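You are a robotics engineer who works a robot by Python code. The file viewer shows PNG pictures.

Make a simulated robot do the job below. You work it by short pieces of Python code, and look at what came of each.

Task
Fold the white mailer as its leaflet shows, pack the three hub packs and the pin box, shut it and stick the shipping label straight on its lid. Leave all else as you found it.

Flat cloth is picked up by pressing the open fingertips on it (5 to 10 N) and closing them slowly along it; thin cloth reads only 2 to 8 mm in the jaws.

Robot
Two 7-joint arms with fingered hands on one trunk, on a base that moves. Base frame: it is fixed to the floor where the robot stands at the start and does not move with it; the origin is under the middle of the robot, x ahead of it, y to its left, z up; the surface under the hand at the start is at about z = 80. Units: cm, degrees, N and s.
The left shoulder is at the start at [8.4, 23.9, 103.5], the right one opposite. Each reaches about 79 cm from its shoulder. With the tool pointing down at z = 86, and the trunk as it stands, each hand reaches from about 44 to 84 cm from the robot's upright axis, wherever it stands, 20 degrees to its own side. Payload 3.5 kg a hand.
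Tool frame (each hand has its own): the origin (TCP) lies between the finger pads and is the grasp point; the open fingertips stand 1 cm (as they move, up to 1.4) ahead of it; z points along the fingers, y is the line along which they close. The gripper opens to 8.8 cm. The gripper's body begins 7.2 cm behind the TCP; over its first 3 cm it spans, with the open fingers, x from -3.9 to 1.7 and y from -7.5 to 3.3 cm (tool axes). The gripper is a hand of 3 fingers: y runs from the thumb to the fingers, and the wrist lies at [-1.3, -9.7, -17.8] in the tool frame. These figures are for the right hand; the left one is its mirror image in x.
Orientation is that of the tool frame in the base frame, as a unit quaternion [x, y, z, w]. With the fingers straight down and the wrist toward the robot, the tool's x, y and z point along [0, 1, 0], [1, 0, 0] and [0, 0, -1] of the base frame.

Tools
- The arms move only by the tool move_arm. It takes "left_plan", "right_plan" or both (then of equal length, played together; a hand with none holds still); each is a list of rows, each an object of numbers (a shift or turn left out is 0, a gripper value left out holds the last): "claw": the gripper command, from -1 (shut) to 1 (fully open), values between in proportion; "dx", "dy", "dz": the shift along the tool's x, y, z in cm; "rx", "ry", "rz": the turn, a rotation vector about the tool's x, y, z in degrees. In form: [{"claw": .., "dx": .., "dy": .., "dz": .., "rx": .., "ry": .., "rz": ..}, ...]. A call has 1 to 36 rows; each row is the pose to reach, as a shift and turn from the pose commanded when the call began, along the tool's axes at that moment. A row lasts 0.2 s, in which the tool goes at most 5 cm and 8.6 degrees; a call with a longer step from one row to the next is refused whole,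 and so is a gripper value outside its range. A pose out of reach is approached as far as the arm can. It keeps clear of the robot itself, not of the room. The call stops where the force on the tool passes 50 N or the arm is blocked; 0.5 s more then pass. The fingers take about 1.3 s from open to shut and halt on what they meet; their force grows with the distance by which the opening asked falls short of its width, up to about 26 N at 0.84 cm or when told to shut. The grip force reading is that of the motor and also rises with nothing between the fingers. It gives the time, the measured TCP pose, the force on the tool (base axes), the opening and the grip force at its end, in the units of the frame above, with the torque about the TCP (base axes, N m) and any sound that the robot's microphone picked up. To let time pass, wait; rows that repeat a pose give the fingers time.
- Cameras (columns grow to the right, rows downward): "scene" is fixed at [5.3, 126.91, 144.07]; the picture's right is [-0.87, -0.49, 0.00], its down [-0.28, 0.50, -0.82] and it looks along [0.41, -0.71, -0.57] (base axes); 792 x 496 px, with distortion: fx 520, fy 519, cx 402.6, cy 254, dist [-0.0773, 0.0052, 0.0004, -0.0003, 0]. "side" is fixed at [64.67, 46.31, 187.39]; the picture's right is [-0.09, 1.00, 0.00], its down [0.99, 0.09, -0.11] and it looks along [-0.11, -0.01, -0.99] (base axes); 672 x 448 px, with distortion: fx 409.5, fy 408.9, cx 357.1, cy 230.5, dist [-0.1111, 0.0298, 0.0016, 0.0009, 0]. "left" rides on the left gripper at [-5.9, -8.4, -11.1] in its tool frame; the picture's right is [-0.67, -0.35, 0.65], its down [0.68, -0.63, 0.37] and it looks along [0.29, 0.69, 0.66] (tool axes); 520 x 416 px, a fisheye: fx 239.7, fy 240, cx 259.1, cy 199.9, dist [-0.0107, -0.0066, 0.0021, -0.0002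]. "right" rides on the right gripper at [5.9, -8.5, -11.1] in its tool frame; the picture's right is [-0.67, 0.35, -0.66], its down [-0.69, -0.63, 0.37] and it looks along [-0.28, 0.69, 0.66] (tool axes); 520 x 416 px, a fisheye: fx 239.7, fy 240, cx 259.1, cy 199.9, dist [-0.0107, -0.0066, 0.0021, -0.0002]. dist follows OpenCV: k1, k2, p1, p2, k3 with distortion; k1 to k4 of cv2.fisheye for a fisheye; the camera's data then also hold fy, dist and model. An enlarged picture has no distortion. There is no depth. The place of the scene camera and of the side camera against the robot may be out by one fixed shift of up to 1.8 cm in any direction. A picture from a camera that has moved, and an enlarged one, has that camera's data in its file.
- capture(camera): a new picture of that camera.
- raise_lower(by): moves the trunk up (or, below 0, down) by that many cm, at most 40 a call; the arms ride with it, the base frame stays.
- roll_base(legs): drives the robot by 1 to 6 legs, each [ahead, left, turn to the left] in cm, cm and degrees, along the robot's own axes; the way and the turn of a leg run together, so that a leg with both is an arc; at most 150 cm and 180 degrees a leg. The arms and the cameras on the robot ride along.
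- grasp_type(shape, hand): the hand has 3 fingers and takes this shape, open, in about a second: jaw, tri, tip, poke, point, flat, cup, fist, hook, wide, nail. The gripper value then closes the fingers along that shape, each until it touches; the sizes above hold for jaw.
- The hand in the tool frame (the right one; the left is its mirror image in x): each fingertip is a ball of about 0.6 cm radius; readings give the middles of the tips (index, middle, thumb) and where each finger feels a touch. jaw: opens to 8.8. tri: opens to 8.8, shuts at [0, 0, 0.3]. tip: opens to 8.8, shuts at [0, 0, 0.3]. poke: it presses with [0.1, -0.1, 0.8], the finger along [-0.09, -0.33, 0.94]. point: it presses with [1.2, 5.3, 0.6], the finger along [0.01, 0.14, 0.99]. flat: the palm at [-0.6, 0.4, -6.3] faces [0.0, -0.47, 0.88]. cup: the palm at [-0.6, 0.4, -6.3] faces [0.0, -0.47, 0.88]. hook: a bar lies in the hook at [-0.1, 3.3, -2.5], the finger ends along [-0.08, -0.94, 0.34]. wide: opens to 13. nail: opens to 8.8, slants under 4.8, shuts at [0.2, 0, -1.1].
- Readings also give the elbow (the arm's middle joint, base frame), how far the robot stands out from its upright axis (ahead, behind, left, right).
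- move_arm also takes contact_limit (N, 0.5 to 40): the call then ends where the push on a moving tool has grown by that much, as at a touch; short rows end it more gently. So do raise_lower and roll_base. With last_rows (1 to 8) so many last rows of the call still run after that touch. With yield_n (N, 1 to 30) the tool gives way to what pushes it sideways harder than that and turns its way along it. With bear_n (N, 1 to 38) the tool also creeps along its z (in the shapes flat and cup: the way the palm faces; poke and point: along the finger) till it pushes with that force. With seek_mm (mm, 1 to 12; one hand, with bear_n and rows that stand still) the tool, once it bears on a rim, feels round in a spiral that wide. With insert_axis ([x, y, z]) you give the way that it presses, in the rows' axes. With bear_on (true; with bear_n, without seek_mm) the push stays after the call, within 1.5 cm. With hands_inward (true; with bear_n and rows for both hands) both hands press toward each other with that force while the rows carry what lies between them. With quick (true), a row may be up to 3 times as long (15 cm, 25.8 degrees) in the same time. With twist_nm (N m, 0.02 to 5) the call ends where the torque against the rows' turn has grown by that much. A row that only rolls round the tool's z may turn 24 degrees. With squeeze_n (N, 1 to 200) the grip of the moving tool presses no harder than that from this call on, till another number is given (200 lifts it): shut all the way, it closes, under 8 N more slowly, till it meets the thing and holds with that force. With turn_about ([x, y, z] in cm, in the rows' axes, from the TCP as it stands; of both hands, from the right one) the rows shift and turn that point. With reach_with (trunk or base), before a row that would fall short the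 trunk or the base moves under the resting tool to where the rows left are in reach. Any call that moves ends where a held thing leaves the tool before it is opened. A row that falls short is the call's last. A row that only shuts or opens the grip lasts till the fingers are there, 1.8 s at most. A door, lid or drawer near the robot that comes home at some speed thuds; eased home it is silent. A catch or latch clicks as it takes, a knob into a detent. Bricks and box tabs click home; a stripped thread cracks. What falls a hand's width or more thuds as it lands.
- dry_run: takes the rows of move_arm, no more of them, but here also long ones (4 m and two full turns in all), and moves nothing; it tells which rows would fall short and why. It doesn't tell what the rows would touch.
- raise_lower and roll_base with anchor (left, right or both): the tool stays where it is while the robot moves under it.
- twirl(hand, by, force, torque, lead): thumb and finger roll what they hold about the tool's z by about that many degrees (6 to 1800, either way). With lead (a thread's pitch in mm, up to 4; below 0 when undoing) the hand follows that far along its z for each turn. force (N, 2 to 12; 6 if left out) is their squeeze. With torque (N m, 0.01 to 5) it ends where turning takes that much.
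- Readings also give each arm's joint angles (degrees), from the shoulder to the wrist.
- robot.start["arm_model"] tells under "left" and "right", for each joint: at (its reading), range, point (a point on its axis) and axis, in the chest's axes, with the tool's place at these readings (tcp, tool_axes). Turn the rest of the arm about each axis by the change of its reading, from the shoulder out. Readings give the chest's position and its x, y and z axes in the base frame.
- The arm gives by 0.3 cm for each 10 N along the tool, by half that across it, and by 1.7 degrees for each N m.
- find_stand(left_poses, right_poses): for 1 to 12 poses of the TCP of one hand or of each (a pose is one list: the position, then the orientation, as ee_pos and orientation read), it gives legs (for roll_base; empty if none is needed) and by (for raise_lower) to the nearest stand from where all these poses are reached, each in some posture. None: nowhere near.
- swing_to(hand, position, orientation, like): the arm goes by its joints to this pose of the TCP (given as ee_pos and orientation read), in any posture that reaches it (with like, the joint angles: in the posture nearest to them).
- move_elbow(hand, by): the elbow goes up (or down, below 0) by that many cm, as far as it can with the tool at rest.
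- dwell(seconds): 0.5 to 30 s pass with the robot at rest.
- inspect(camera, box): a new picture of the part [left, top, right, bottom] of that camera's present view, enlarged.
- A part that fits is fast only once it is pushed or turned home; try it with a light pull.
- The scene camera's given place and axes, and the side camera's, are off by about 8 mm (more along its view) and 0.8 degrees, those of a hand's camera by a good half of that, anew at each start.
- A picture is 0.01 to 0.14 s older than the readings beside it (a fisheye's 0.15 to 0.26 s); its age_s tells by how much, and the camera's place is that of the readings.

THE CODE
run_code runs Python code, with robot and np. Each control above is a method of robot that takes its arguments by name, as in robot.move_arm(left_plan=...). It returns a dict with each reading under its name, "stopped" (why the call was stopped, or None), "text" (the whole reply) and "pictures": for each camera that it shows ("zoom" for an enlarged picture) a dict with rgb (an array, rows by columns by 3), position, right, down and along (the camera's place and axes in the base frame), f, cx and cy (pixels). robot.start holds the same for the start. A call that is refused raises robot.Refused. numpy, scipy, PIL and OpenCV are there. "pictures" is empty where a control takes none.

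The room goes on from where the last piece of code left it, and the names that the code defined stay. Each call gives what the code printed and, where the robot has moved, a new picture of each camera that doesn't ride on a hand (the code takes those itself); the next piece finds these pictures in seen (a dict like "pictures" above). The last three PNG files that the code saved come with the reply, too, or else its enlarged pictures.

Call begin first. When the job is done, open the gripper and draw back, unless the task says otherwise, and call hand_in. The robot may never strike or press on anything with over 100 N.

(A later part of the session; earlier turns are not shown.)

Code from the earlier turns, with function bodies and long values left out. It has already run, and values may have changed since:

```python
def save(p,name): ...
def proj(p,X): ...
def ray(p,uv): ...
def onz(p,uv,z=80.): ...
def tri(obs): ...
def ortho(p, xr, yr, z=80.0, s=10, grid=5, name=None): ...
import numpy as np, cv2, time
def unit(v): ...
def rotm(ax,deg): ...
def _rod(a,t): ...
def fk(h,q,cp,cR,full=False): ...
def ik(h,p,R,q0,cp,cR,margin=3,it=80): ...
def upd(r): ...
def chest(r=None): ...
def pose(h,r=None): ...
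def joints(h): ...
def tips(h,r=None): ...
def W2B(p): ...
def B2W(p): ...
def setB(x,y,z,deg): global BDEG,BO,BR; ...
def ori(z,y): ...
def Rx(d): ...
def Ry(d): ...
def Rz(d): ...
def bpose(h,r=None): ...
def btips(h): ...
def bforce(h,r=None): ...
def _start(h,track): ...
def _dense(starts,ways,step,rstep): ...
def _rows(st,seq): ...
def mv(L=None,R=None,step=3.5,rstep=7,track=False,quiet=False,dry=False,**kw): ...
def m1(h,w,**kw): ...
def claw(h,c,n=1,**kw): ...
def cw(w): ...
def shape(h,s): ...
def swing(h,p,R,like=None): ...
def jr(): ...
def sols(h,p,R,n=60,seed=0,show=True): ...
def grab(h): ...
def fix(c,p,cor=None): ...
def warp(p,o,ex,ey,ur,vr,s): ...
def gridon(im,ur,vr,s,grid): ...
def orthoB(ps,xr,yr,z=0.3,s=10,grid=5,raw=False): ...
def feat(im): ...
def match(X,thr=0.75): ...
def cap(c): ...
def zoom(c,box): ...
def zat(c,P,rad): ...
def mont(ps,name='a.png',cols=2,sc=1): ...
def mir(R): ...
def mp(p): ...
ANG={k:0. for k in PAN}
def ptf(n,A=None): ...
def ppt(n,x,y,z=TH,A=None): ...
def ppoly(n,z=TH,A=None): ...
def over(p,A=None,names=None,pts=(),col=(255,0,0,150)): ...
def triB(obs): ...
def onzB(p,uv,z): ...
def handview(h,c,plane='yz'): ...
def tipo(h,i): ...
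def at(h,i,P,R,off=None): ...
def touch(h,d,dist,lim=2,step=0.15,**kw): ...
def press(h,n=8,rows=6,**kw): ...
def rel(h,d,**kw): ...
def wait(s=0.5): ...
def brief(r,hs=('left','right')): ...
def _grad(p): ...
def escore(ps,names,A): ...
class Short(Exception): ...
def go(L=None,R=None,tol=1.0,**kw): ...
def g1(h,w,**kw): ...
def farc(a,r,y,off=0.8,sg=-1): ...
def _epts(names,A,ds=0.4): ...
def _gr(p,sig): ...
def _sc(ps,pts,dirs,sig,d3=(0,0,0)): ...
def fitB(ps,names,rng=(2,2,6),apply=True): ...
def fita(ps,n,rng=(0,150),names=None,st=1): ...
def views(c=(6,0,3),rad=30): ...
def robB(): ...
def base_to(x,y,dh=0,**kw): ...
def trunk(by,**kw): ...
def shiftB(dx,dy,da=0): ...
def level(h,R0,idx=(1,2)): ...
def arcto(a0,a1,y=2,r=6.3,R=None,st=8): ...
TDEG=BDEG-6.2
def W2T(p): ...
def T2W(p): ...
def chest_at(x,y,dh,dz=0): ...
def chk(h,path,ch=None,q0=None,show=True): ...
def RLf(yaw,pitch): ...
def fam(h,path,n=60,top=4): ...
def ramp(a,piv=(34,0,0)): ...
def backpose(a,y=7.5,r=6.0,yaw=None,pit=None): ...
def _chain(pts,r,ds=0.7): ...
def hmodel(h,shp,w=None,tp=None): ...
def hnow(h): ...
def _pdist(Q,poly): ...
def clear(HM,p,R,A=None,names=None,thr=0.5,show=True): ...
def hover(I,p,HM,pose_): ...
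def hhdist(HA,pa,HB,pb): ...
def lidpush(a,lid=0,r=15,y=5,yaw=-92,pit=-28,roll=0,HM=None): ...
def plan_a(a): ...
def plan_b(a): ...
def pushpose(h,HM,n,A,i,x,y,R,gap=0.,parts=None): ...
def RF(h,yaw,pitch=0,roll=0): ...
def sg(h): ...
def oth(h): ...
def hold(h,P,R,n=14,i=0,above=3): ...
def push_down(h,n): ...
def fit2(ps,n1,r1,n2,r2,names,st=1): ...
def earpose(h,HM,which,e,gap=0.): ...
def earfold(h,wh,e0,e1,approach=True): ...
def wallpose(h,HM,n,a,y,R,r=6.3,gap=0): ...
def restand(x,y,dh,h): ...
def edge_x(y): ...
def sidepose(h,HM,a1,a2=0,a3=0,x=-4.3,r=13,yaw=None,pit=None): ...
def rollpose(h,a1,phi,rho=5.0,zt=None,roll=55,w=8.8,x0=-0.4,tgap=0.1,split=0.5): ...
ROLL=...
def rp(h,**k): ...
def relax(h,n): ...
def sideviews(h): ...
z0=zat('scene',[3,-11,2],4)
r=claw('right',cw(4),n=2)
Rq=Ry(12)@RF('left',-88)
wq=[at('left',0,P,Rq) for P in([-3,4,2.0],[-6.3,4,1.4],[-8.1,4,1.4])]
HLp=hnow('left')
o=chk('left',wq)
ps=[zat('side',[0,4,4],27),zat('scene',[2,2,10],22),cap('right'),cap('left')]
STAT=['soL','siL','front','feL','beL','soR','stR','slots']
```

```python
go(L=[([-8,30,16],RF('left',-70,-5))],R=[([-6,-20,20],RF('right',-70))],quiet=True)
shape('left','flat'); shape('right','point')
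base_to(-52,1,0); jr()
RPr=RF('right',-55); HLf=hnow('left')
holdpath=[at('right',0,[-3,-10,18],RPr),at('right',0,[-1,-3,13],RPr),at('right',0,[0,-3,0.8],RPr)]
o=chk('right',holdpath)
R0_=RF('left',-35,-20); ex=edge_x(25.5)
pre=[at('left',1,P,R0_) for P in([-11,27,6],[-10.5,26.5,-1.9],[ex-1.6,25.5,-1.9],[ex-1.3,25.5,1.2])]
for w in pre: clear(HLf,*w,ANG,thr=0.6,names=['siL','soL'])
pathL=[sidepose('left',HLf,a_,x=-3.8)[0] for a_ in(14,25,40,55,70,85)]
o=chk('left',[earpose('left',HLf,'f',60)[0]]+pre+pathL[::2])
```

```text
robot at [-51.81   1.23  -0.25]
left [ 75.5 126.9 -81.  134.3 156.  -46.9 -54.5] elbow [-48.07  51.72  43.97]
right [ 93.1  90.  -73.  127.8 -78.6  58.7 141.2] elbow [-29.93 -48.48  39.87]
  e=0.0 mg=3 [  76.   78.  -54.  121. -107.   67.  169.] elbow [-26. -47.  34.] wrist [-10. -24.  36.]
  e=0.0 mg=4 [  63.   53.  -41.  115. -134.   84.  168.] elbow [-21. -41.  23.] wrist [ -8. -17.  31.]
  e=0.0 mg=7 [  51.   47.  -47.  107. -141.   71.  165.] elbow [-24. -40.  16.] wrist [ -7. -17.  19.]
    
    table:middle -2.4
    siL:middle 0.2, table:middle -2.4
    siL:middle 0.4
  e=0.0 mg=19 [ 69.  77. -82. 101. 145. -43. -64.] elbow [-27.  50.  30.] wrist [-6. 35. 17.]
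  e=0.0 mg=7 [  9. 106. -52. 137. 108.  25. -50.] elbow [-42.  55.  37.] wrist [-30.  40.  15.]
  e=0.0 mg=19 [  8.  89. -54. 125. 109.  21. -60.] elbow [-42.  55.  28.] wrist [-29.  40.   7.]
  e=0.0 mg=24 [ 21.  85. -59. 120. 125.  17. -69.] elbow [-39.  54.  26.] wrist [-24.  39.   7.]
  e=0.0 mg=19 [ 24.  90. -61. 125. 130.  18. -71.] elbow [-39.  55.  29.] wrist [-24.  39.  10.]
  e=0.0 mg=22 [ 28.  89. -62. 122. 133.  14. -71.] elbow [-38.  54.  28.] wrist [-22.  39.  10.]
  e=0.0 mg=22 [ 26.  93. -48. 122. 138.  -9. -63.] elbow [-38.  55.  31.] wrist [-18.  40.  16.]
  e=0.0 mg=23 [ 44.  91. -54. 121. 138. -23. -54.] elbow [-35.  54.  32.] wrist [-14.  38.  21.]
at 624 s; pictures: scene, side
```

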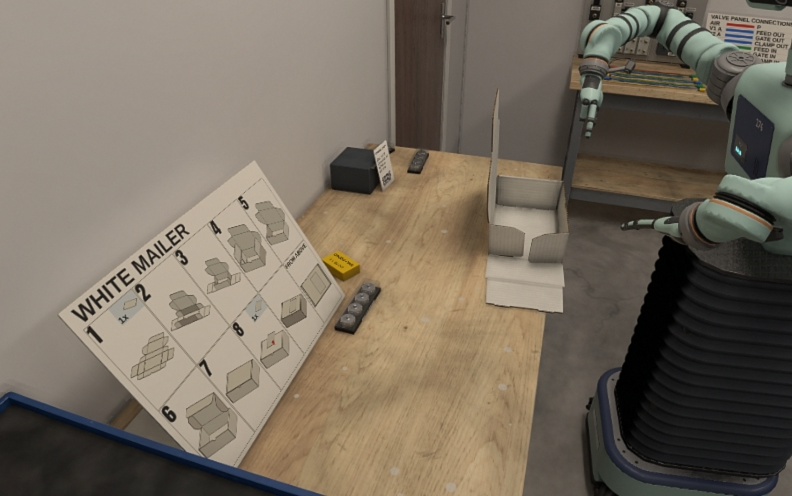

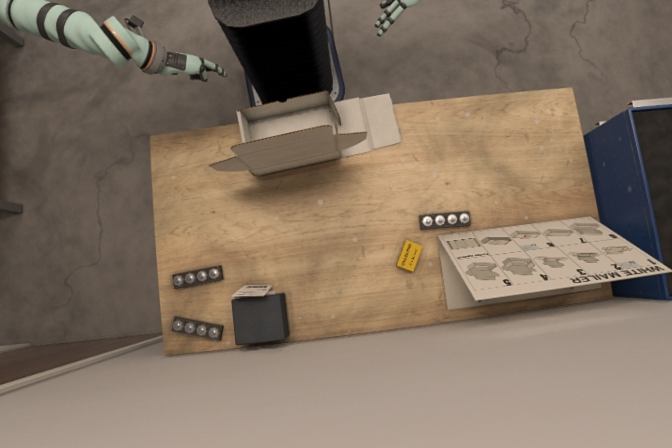

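```python
go(R=[([-14,-38,24],RF('right',-70))],quiet=True)
swing('right',[-14,-38,24],RF('right',-55),like=[45,85,-40,110,125,-70,-10])
r=upd(robot.move_elbow(hand='left',by=-18)); brief(r,['left']); jr()
o=chk('right',holdpath); assert max(x[0] for x in o)<0.2
go(R=holdpath[:2],quiet=True); hold('right',[0,-3,0],RPr,18,above=4); relax('right',18)
w,_=earpose('left',HLf,'f',62); go(L=[(w[0]+[0,4,8],w[1]),(w[0]+[0,2,0],w[1]),w],quiet=True)
go(L=[earpose('left',HLf,'f',e)[0] for e in(75,85,93)],step=0.4,quiet=True); go(L=[(w[0]+[0,5,3],w[1])],quiet=True); wait()
ps=[zat('side',[0,4,4],27),zat('scene',[2,8,6],18),cap('left')]
fitB(ps,STAT,rng=(.4,.4,1.5)); print(fita(ps,'beL',rng=(75,105)),fita(ps,'front',names=['front','feL'],rng=(80,100),st=.5),fita(ps,'feL',rng=(70,105)))
mont([over(p) for p in ps],sc=0.7,cols=3); jr()
```

```text
t=630 [r p=[-14.1  -37.98  24.05] F=[ 0.8 -0.4 -0.8] w=0.00 g=0.1]
t=632 [l p=[-18.7   33.38  15.95] F=[-0.4  0.1  0.8] w=0.02 g=0.0]
left [ 160.9  145.9 -144.2  131.6  132.8  -86.6  -15.4] elbow [-49.21  52.58  25.94]
right [ 77.8 124.6 -68.3 116.6 160.2 -68.5 -33.9] elbow [-47.51 -49.96  43.99]
  e=0.0 mg=23 [ 82.  80. -63. 121. 109. -62.  24.] elbow [-26. -47.  36.] wrist [-10. -24.  36.]
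  e=0.0 mg=28 [ 82.  64. -68. 116.  94. -61.  35.] elbow [-20. -42.  32.] wrist [ -8. -17.  31.]
  e=0.0 mg=37 [ 69.  56. -72. 107.  77. -50.  30.] elbow [-20. -41.  25.] wrist [ -7. -17.  19.]
hold right F [-1.2 -3.1 16.2] tip [-0.04 -3.19  0.7 ]
relaxed right [ 0.3  0.7 17.6]
blank moved by [ 0.03 -0.05  0.04] now [30.31 26.24 80.  ] 18.6
88.0 90.0 85.0
left [ 68.1  84.  -78.3 100.2 152.8 -51.9 -67. ] elbow [-29.31  51.7   32.42]
right [ 69.1  58.  -73.2 108.1  75.5 -45.5  28.3] elbow [-20.88 -41.64  25.04]
at 654 s; pictures: scene, side, a.png
```

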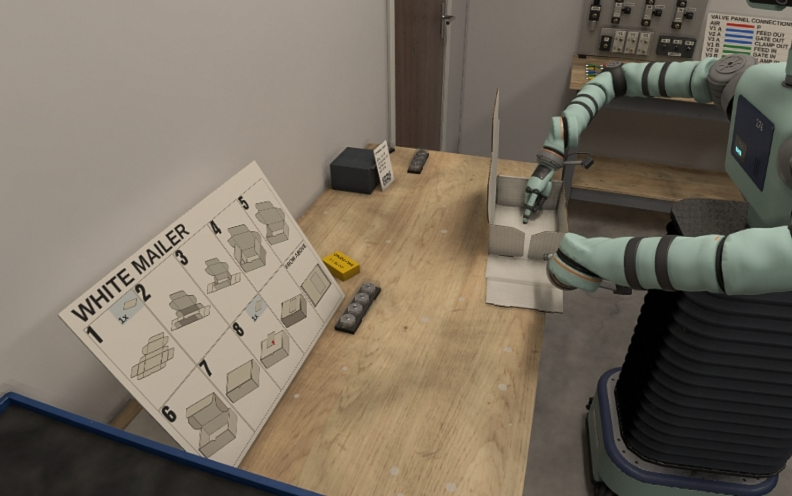

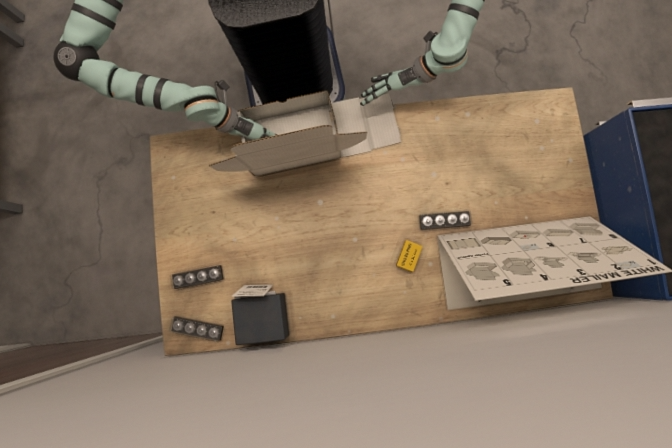

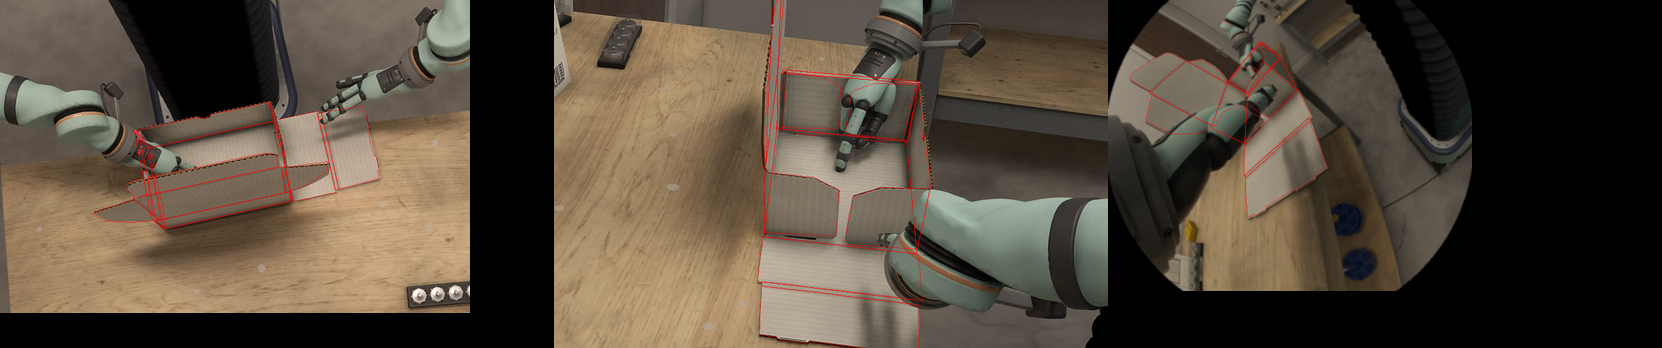

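```python
go(L=[w]+[earpose('left',HLf,'f',e)[0] for e in(80,92,103)],step=0.8,quiet=True); go(L=[earpose('left',HLf,'f',80)[0],(w[0]+[0,5,3],w[1])],step=1.5,quiet=True); wait()
ps=[zat('side',[0,10,4],14),zat('scene',[0,10,5],12),cap('left')]; print('ear',fita(ps,'feL',rng=(70,105)),fita(ps,'front',names=['front','feL'],rng=(80,100),st=.5))
ex=edge_x(25.5); pre=[at('left',1,P,R0_) for P in([-11,27,6],[-10.5,26.5,-2.0],[ex-1.5,25.5,-2.0],[ex-1.2,25.5,1.2])]
pathL=[sidepose('left',HLf,a_,x=-3.8)[0] for a_ in(14,25,40,55,70,85)]
o=chk('left',pre+pathL,show=False); assert max(x[0] for x in o)<0.2
go(L=pre[:2],quiet=True); go(L=[pre[2]],step=0.5,contact_limit=4); go(L=[pre[3]],step=0.5,contact_limit=5)
go(L=pathL,step=0.8,rstep=3); wait(); print(bforce('left'))
p,R=bpose('left'); go(L=[(p+[0,5,-1.5],R),(p+[-2,12,2],R),(p+[-6,16,12],R)],step=1.5,quiet=True); wait()
ps=[zat('side',[0,4,4],27),zat('scene',[2,8,8],18),cap('left')]
STAT=['front','feL','beL','soR','stR','lid','tuck','wR','wL']
fitB(ps,STAT,rng=(.8,.8,4.5)); ANG.update(stL=2,siL=2)
print(fita(ps,'soL',names=['soL','siL'],rng=(35,70)),fita(ps,'beL',rng=(75,105)),fita(ps,'feL',rng=(70,105)))
mont([over(p) for p in ps],sc=0.7,cols=3); jr()
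```

```text
ear 87.0 90.0
t=665 [l p=[-12.22  29.25  -6.61] F=[-0.4 -0.1 -0.1] w=0.02 g=0.2]
  | right_touch: [[1.36, 5.6, 0.38], -, -]
t=667 [l p=[-11.99  29.32  -3.21] F=[-0.2  1.8 -1. ] w=0.02 g=0.0]
  | left_touch: [-, [0.83, 7.21, -3.8], -] | right_touch: [[1.34, 5.58, 0.46], -, -]
t=673 [l p=[-7.78 20.51  8.37] F=[1.6 0.1 0.5] w=8.07 g=0.0]
  | left_touch: [-, [0.62, 9.49, -1.49], -] | right_touch: [[1.31, 5.68, 0.34], -, [0.2, -2.94, -7.47]]
[ 0.32 -0.32 -0.9 ]
blank moved by [-0.04 -0.05 -0.78] now [30.29 26.18 80.  ] 17.82
48.0 88.0 88.0
left [-12.7  83.   32.9 111.6 158.2 -79.7 -36. ] elbow [-46.66  54.65  27.96]
right [ 69.4  58.3 -72.9 108.5  75.9 -46.   28.5] elbow [-20.26 -42.44  24.65]
at 678 s; pictures: scene, side, a.png
```

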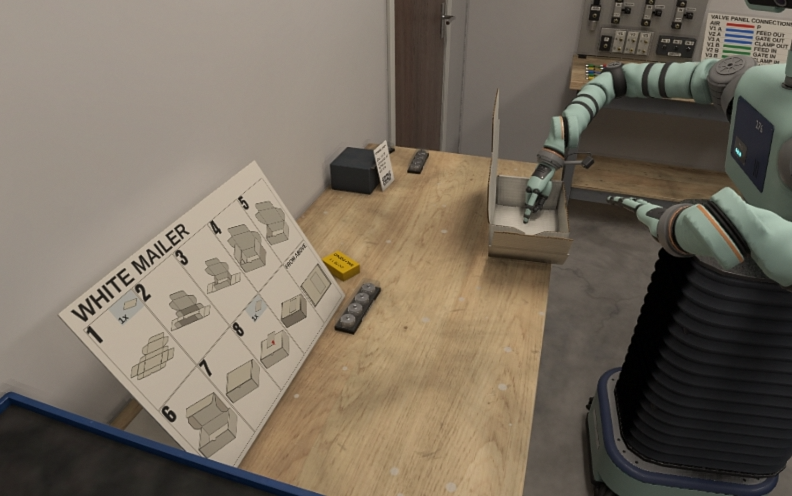

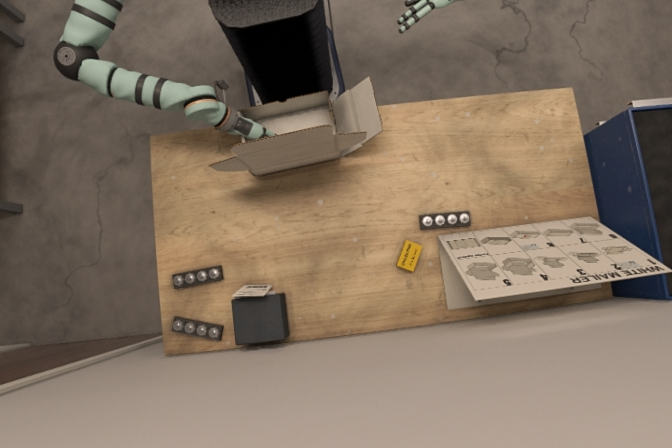

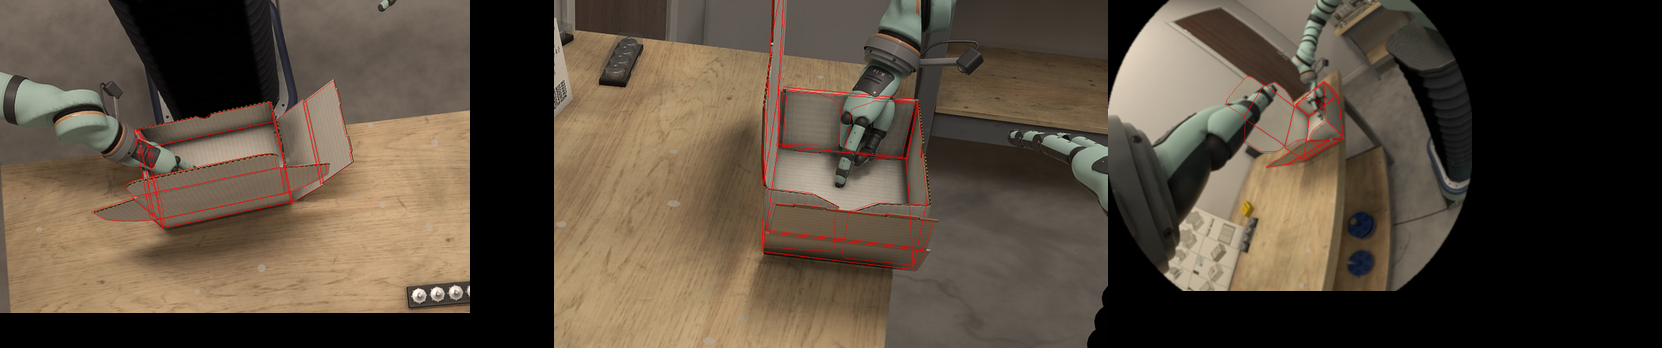

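```python
shape('left','jaw'); claw('left',1,squeeze_n=16)
rel('right',[0,0.5,1.6],quiet=True); base_to(-45,3,0,anchor='right'); print(bpose('left')[0])
hold('right',[0,-1.8,0],RPr,18,above=1.5); relax('right',18)
swing('left',[-8.5,42,23],RF('left',-90,0,-25),like=[30,85,-20,100,-55,95,65]); jr()
ps=[zat('side',[0,4,4],27),zat('scene',[2,8,8],18),cap('left')]; fitB(ps,STAT,rng=(.4,.4,1.5))
path=[rp('left',**k) for k in ROLL]; wA=(path[0][0]+[0,4,1.5],path[0][1])
o=chk('left',[wA]+path,show=False); assert max(x[0] for x in o)<0.2
go(L=[(wA[0]+[0,2,8],wA[1]),wA],quiet=True)
go(L=path[:4],step=0.7,rstep=3); go(L=path[4:7],step=0.6,rstep=3); wait(); print(bforce('left'))
ANG.update(soL=90,stL=30,siL=30); ps=sideviews('left')
mont([over(p) for p in ps],cols=2,sc=0.85)
```

```text
robot at [-44.87   2.81   0.38]
[-7.29 38.65 20.16]
hold right F [-1.  -5.  17.7] tip [ 0.   -1.64  0.63]
relaxed right [-0.1 -0.7 17.6]
t=700 [l p=[-8.5  42.03 22.98] F=[0.1 0.2 0.2] w=8.63 g=0.1]
  | right_touch: [[1.34, 5.61, 0.35], -, -]
left [ 12.6 117.2 -21.2  93.9 -31.7 100.9  40.4] elbow [-34.82  53.82  43.24]
right [ 63.2  63.9 -71.8 124.4  63.1 -50.9  43.9] elbow [-16.32 -42.22  24.45]
blank moved by [-0.04  0.34  0.26] now [30.14 26.49 80.  ] 18.08
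t=707 [l p=[-0.28 14.72  9.74] F=[0.9 0.6 0.2] w=8.65 g=0.0]
  | left_touch: [-, [0.96, 5.31, 0.97], -] | right_touch: [[1.3, 5.58, 0.38], -, -]
t=709 [l p=[-0.46 10.44  8.39] F=[0.6 3.1 1.9] w=7.53 g=4.4]
  | left_touch: [[-0.53, 3.4, 0.88], -, [-0.09, -3.3, 0.91]] | right_touch: [[1.24, 5.57, 0.43], -, -]
[0.36 2.41 2.5 ]
at 710 s; pictures: scene, side, a.png
```

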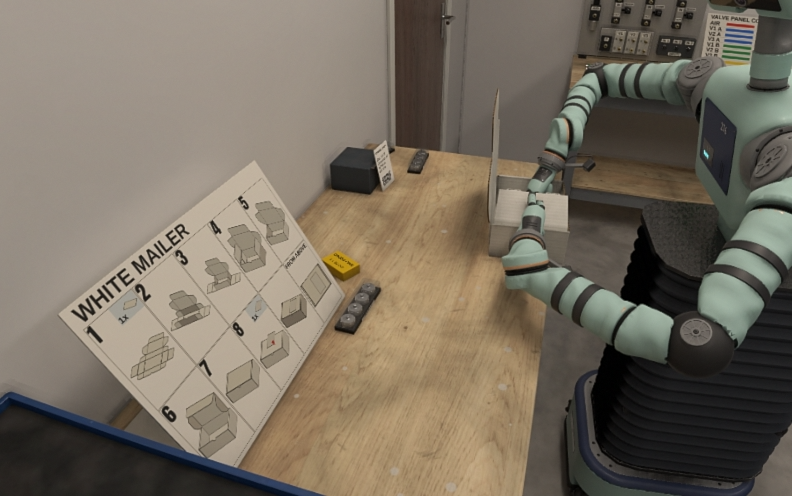

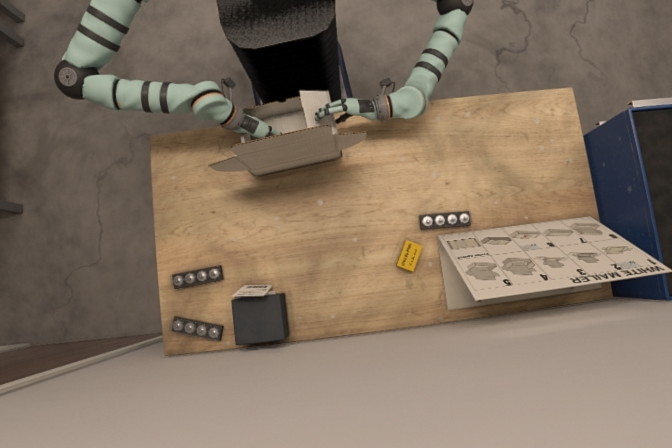

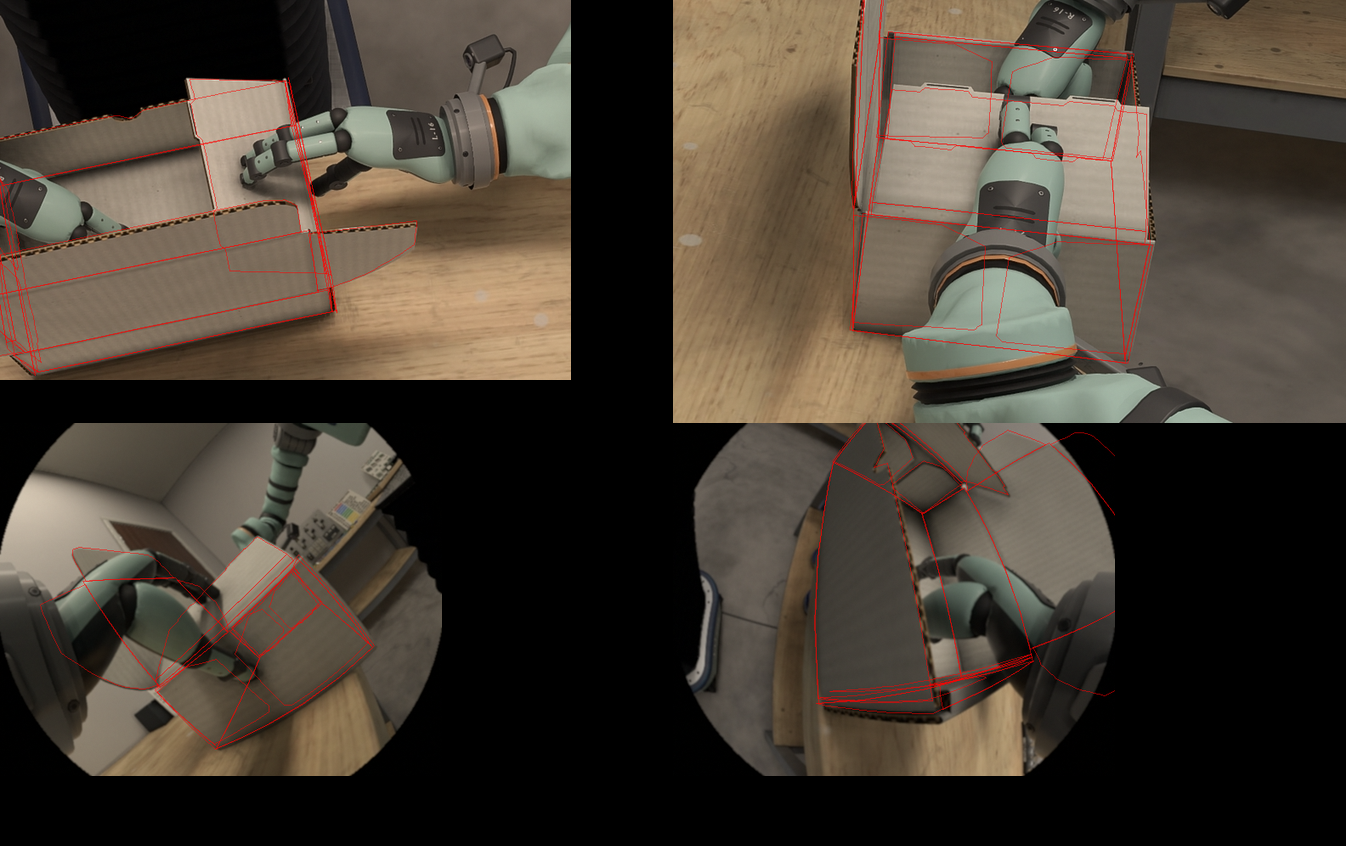

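```python
for w in path[7:13]:
    for k in range(3):
        r=mv(L=[w],step=0.6,rstep=3,quiet=True)
        if not r['stopped']: break
    print(bforce('left'),r['left_width'],r['left_finger_force'])
wait(); ANG.update(soL=90,stL=77,siL=77); ps=sideviews('left')
mont([over(p) for p in ps],cols=2,sc=0.85)
```

```text
[-1.57  2.93  2.1 ] 6.72 1.4
[0.98 0.1  3.8 ] 5.94 1.1
t=714 STOP: stopped in row 4 (left hand): the held thing left the tool; the commanded pose is now the measured one [l p=[-0.31  9.55  6.81] F=[-0.2 -0.   1.2] w=5.79 g=0.1]
  | left_touch: [-, [0.79, 3.46, 1.04], -] | right_touch: [[1.26, 4.98, 0.82], -, -]
[ 0.8  -0.79  1.4 ] 5.77 0.0
[-0.63 -0.    2.1 ] 5.17 0.0
[-0.91 -0.86  2.7 ] 4.42 0.0
[1.04 0.29 1.9 ] 3.48 6.8
at 718 s; pictures: scene, side, a.png
```

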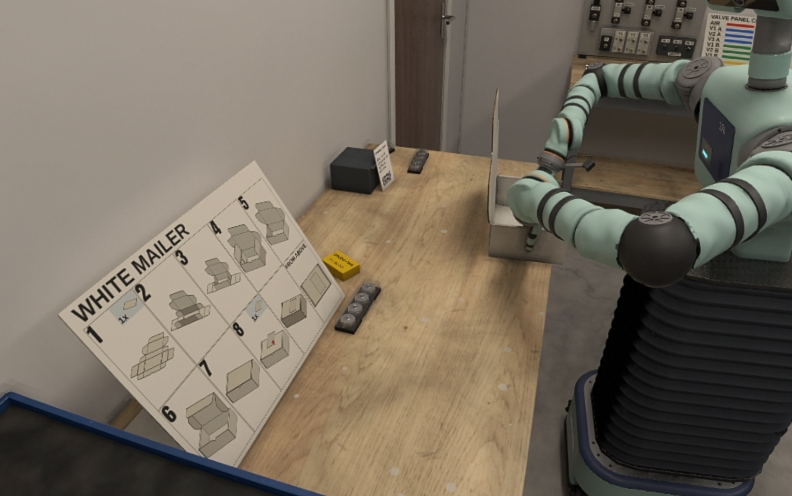

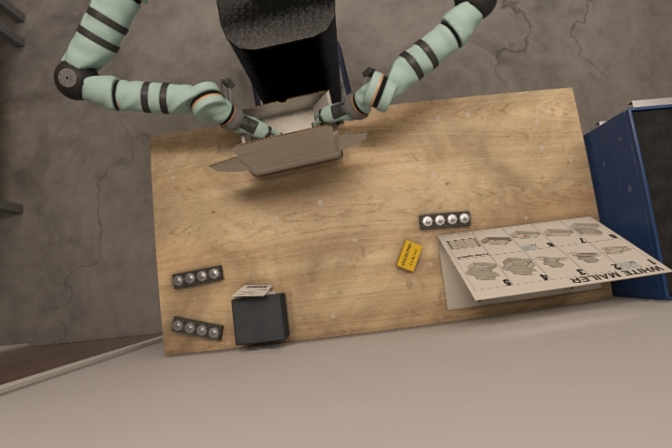

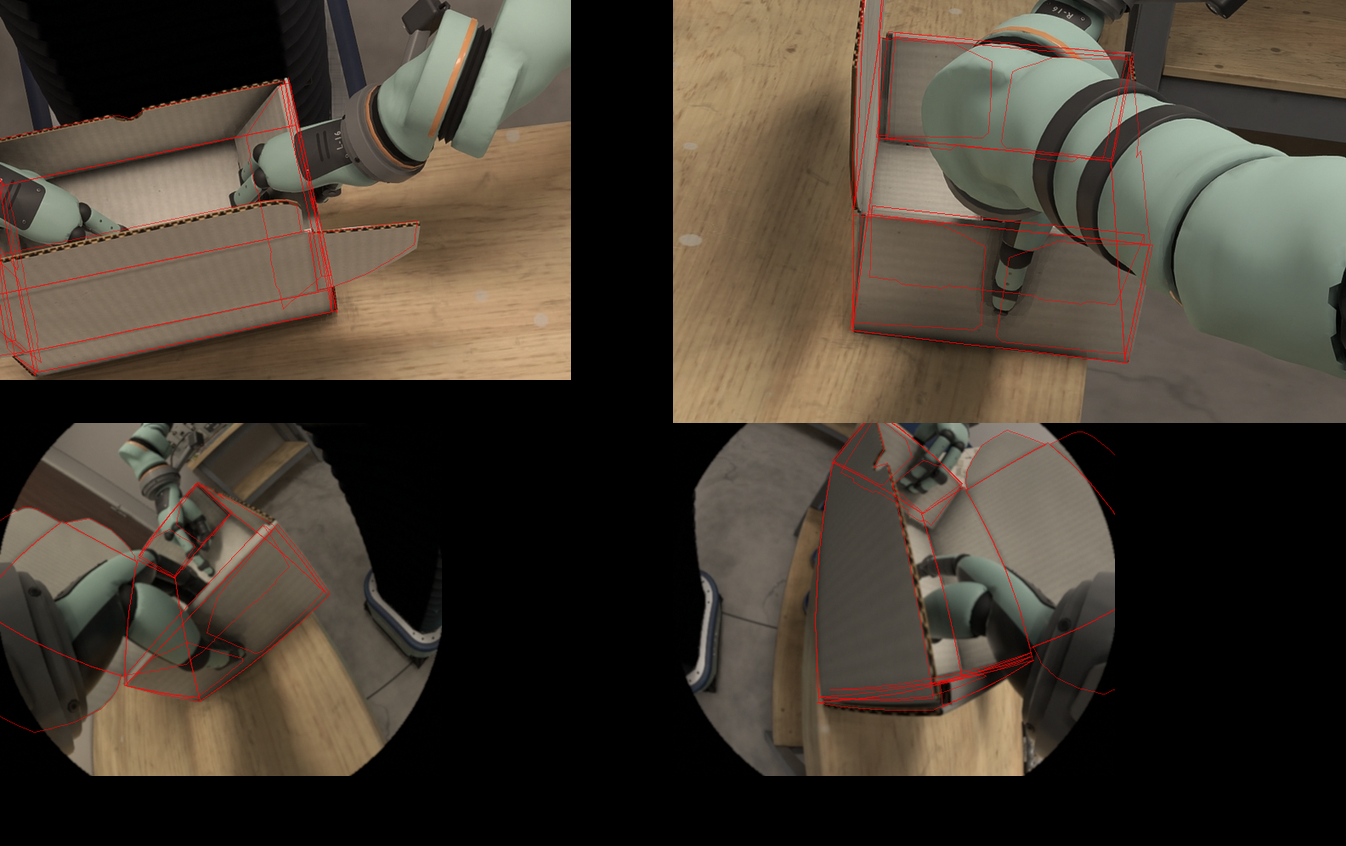

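```python
r=mv(L=[([-0.4,10.8,3.7],RF('left',-90,0,-1),cw(2.7))]*2,step=0.3,rstep=2,squeeze_n=26)
for y,a_,w_ in((11.0,4,2.0),(11.15,7,1.3),(11.25,10,0.6),(11.35,13,0.2),(11.45,16,0.2),(11.45,19,0.2)):
    r=mv(L=[([-0.4,y,3.75],RF('left',-90,0,-a_),cw(w_))]*2,step=0.3,rstep=1.5)
    if r['left_width']<1.25: break
if r['left_width']<1.3:
    for b_ in np.arange(a_-4,-1,-4): r=mv(L=[([-0.4,11.45,3.75],RF('left',-90,0,-b_),cw(0.2))]*2,step=0.3,rstep=1.5,quiet=True); print(r['left_width'],r.get('heard'))
    r=claw('left',cw(2.2),n=2); brief(r,['left']); r=claw('left',cw(4),n=2); brief(r,['left']); wait(1)
mont([zat('side',[-2,10,4],7),zoom('right',[230,20,380,170])],cols=2,sc=0.85)
```

```text
t=720 [l p=[-0.48 10.61  3.71] F=[-1.  -2.6  3.4] w=2.51 g=1.5]
  | left_touch: [[-0.48, 1.43, 0.46], [0.91, 1.43, 0.44], -] | right_touch: [[1.21, 5.31, 0.37], -, -]
t=721 [l p=[-0.42 11.17  3.61] F=[ 0.7 -0.8  1.2] w=2.13 g=7.5]
  | left_touch: [[-0.64, 1.43, 0.42], [0.93, 1.4, 0.38], [0.0, -1.04, 0.25]] | right_touch: [[1.16, 5.37, 0.37], -, -]
t=723 [l p=[-0.45 11.17  3.65] F=[ 0.3  0.2 -0.2] w=1.78 g=15.1]
  | left_touch: [[-0.48, 1.12, 0.28], [0.85, 1.09, 0.32], [-0.02, -0.74, 0.22]] | right_touch: [[1.18, 5.17, 0.42], -, -]
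t=724 [l p=[-0.4  11.36  3.86] F=[1.1 0.8 0.5] w=1.00 g=20.3]
  | left_touch: [[-1.14, 0.62, 0.13], [0.9, 0.51, 0.06], [-0.4, -0.43, 0.15]] | right_touch: [[1.29, 5.31, 0.37], -, -]
0.84 None
0.81 None
t=728 [l p=[-0.45 11.42  3.74] F=[-0.3  0.2 -0.2] w=2.28 g=0.1]
  | right_touch: [[1.07, 5.14, 0.37], -, -] | heard: click, click
t=729 [l p=[-0.45 11.42  3.74] F=[0.3 0.4 0. ] w=4.01 g=0.0]
  | right_touch: [[1.05, 5.26, 0.42], -, -]
at 730 s; pictures: scene, side, a.png
```

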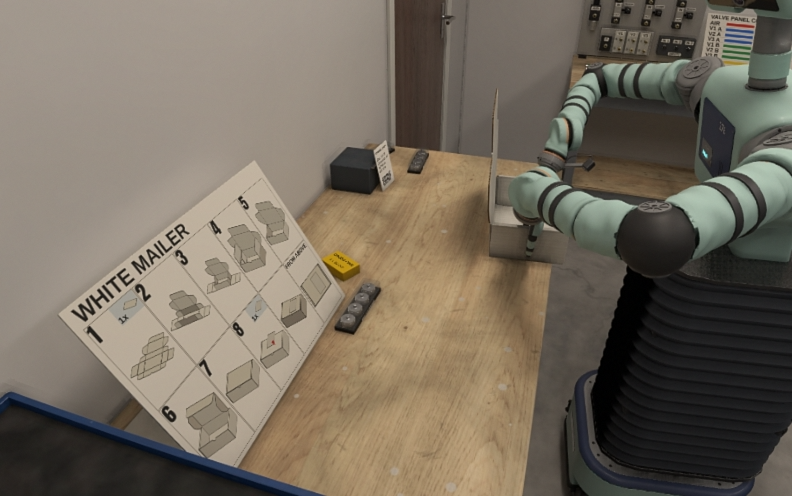

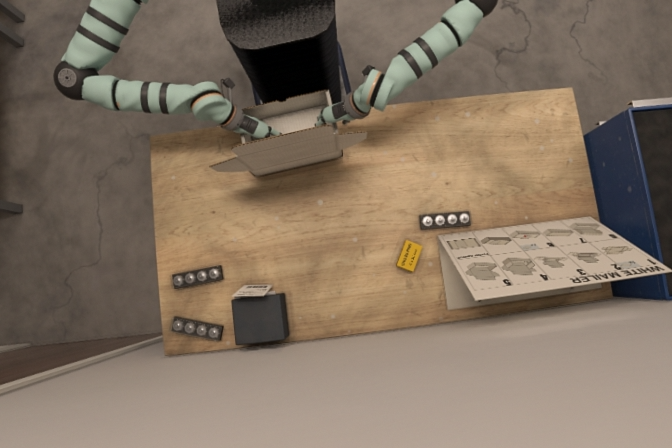

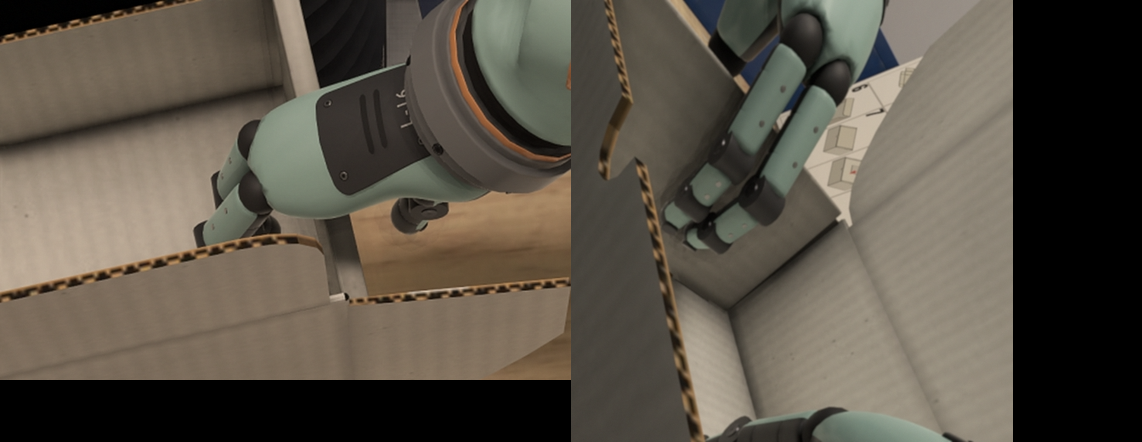

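```python
ANG.update(soL=90,stL=90,siL=90,beL=90,feL=90)
go(L=[([-1,12,15],RF('left',-88))],R=[at('right',0,[-1,-3,14],RPr)],quiet=True)
go(L=[([-3,22,18],RF('left',-80))],R=[([-3,-22,18],RF('right',-80))],quiet=True)
shape('right','jaw'); claw('right',cw(4)); wait()
ps=[zat('side',[0,0,6],17),zat('scene',[2,0,8],16),zoom('left',[200,60,460,320]),zoom('right',[60,60,320,320])]
BOX=['front','soL','soR','stL','stR','siL','siR','base']
fitB(ps,['front','soL','soR','lid','tuck','wL','wR'],rng=(.4,.4,1.5))
print(fit2(ps,'back',(78,96),'lid',(-6,10),['back','lid','tuck','wR','wL']),fita(ps,'front',rng=(80,100),st=.5))
mont([over(p,names=['front','soL','soR','stL','stR','back','lid','tuck','wL','wR']) for p in ps]); jr()
```

```text
blank moved by [ 0.1  -0.05  0.85] now [30.25 26.48 80.  ] 18.92
(86.0, 0.0) 88.0
left [ 85.   88.5 -68.1 122.7 -77.1  61.9 129.2] elbow [-22.42  52.98  37.67]
right [ 70.9  96.5 -56.3 119.7 144.5 -67.3 -27.7] elbow [-27.74 -48.46  37.59]
at 737 s; pictures: scene, side, a.png
```

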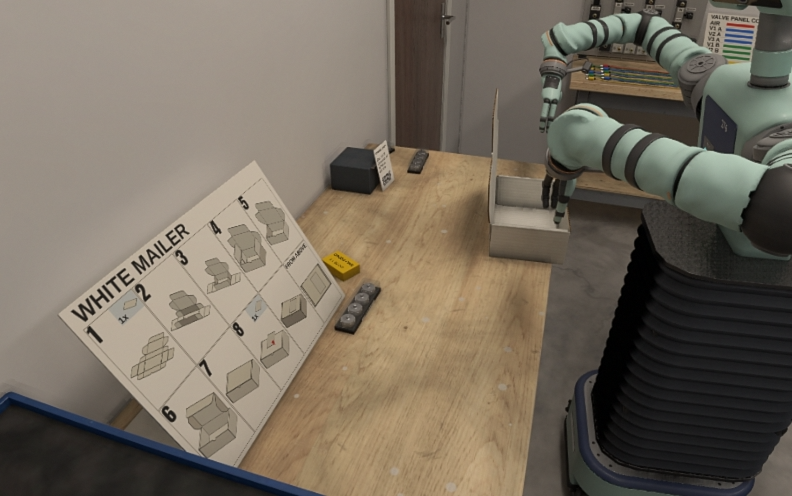

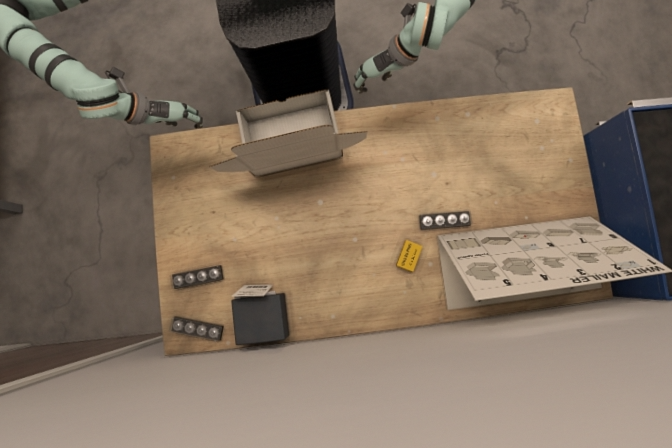

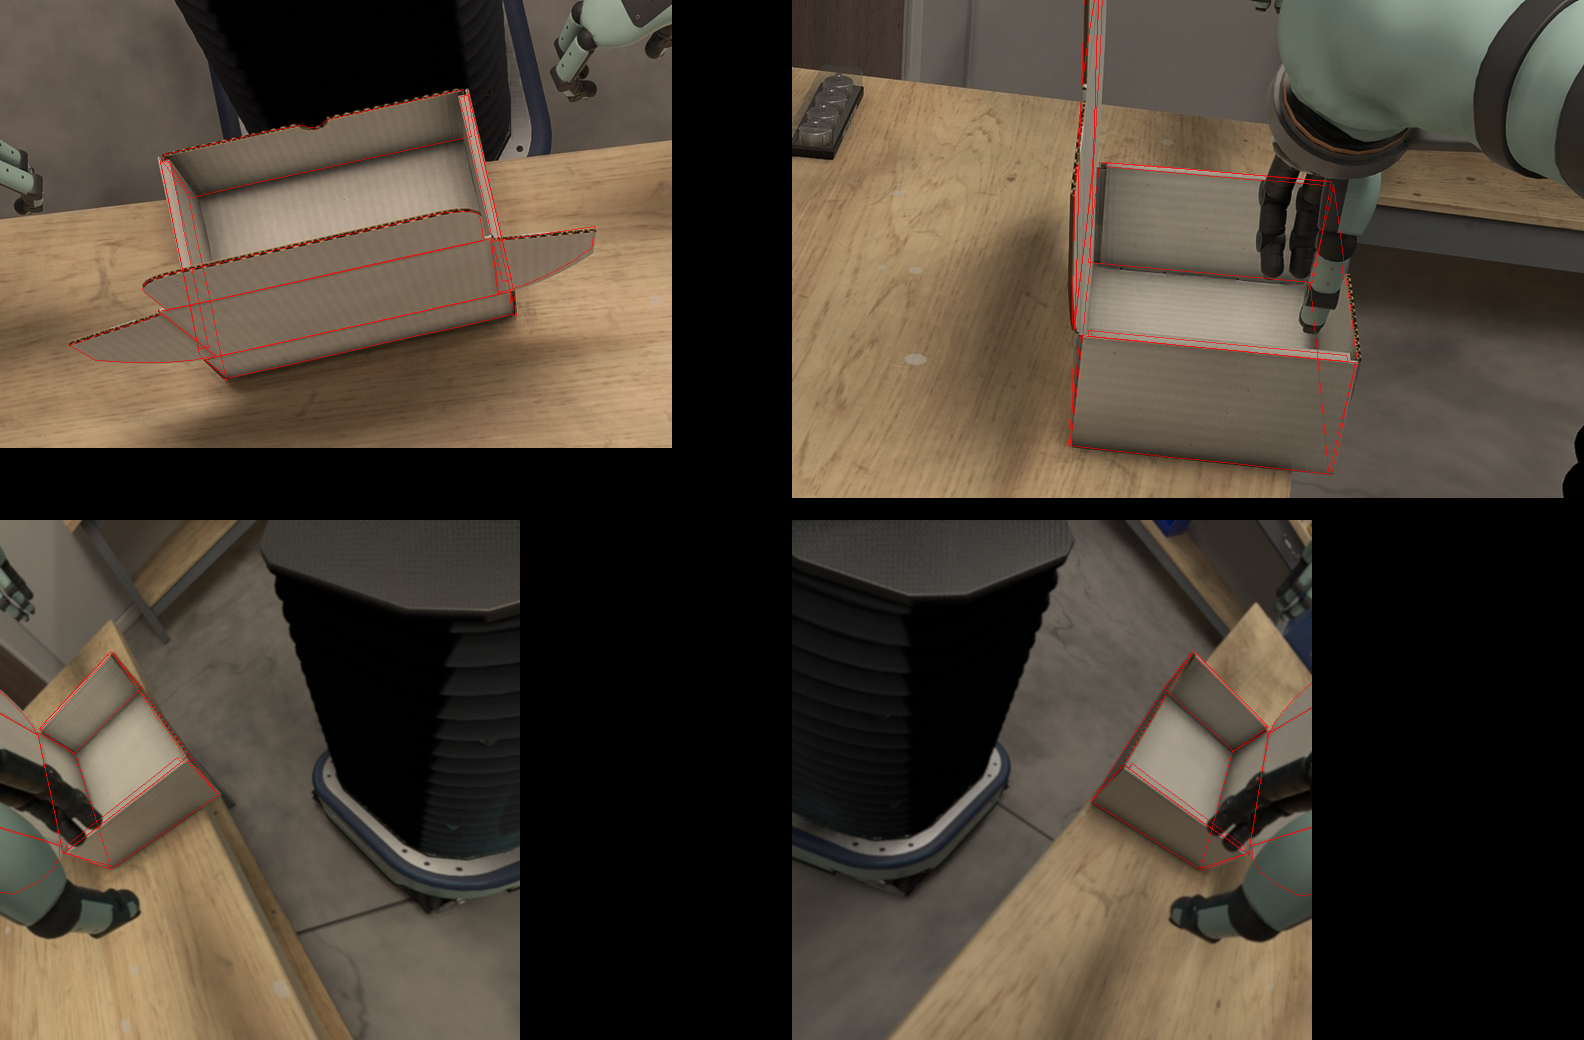

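```python
RLs=RF('left',-90); RRs=RF('right',-90)
go(L=[([0,11.55,13],RLs),([0,11.55,5.8],RLs)],R=[([0,-11.55,13],RRs),([0,-11.55,5.8],RRs)],step=2.5,quiet=True)
r=upd(robot.move_arm(left_plan=[{'claw':-1.}],right_plan=[{'claw':-1.}],squeeze_n=8)); brief(r)
tg=W2B(T2W([14,1,0])); da=TDEG-BDEG
def carry(h,f,dz):
    p,R=P0s[h]; M=Rz(da*f); return (M@p+tg*f+[0,0,dz],M@R)
P0s={h:bpose(h) for h in('left','right')}
seq=[(0,0.8),(0.5,0.8),(1,0.8),(1,0.05)]
go(L=[carry('left',*s) for s in seq],R=[carry('right',*s) for s in seq],step=1.0,rstep=1.5)
r=upd(robot.move_arm(left_plan=[{'claw':cw(4)}],right_plan=[{'claw':cw(4)}]))
shiftB(tg[0],tg[1],da)
go(L=[([-1,11.55,14],RLs),([-6,22,20],RF('left',-70))],R=[([-1,-11.55,14],RRs),([-6,-22,20],RF('right',-70))],quiet=True)
ps=[zat('side',[0,0,6],19),zat('scene',[2,0,8],16),cap('left'),cap('right')]
TRAY=['front','soL','soR','lid','tuck','wL','wR']
fitB(ps,TRAY,rng=(.8,.8,3)); print(fit2(ps,'back',(78,96),'lid',(-6,10),['back','lid','tuck','wR','wL']),fita(ps,'front',rng=(80,100),st=.5))
SHOW=['front','soL','soR','stL','stR','back','lid','tuck','wL','wR']
zs=[zoom('side',[385,195,485,280]),zoom('side',[160,255,245,350]),zoom('scene',[315,240,395,340]),zoom('scene',[365,135,440,185])]
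mont([over(p,names=SHOW) for p in ps[:2]],sc=0.7); mont(zs,name='b.png')
```

```text
t=741 [l p=[ 0.   11.77  5.73] F=[-0.5  0.8  0. ] w=0.86 g=8.3] [r p=[ -0.26 -11.38   5.69] F=[ 0.3 -0.   0.1] w=0.37 g=8.1]
  | left_touch: [[-0.54, 0.71, 0.3], [0.89, 0.74, 0.23], [-0.02, -0.23, 0.17]] | right_touch: [[0.48, 0.31, 0.35], [-0.98, 0.26, 0.42], [-0.03, -0.75, 0.32]]
t=744 [l p=[ 8.88 12.08  5.89] F=[ 0.   0.3 -0.4] w=0.72 g=7.9] [r p=[  6.33 -10.84   5.88] F=[-0.9 -1.9  0. ] w=0.38 g=7.9]
  | left_touch: [[-0.54, 0.7, 0.28], [0.92, 0.67, 0.13], [0.06, -0.3, 0.16]] | right_touch: [[0.45, 0.36, 0.3], [-0.86, 0.26, 0.38], [-0.04, -0.58, 0.38]]
blank moved by [-0.16  0.08  0.03] now [37.19 29.49 80.  ] 12.95
(85.0, 1.0) 89.5
at 748 s; pictures: scene, side, a.png, b.png
```

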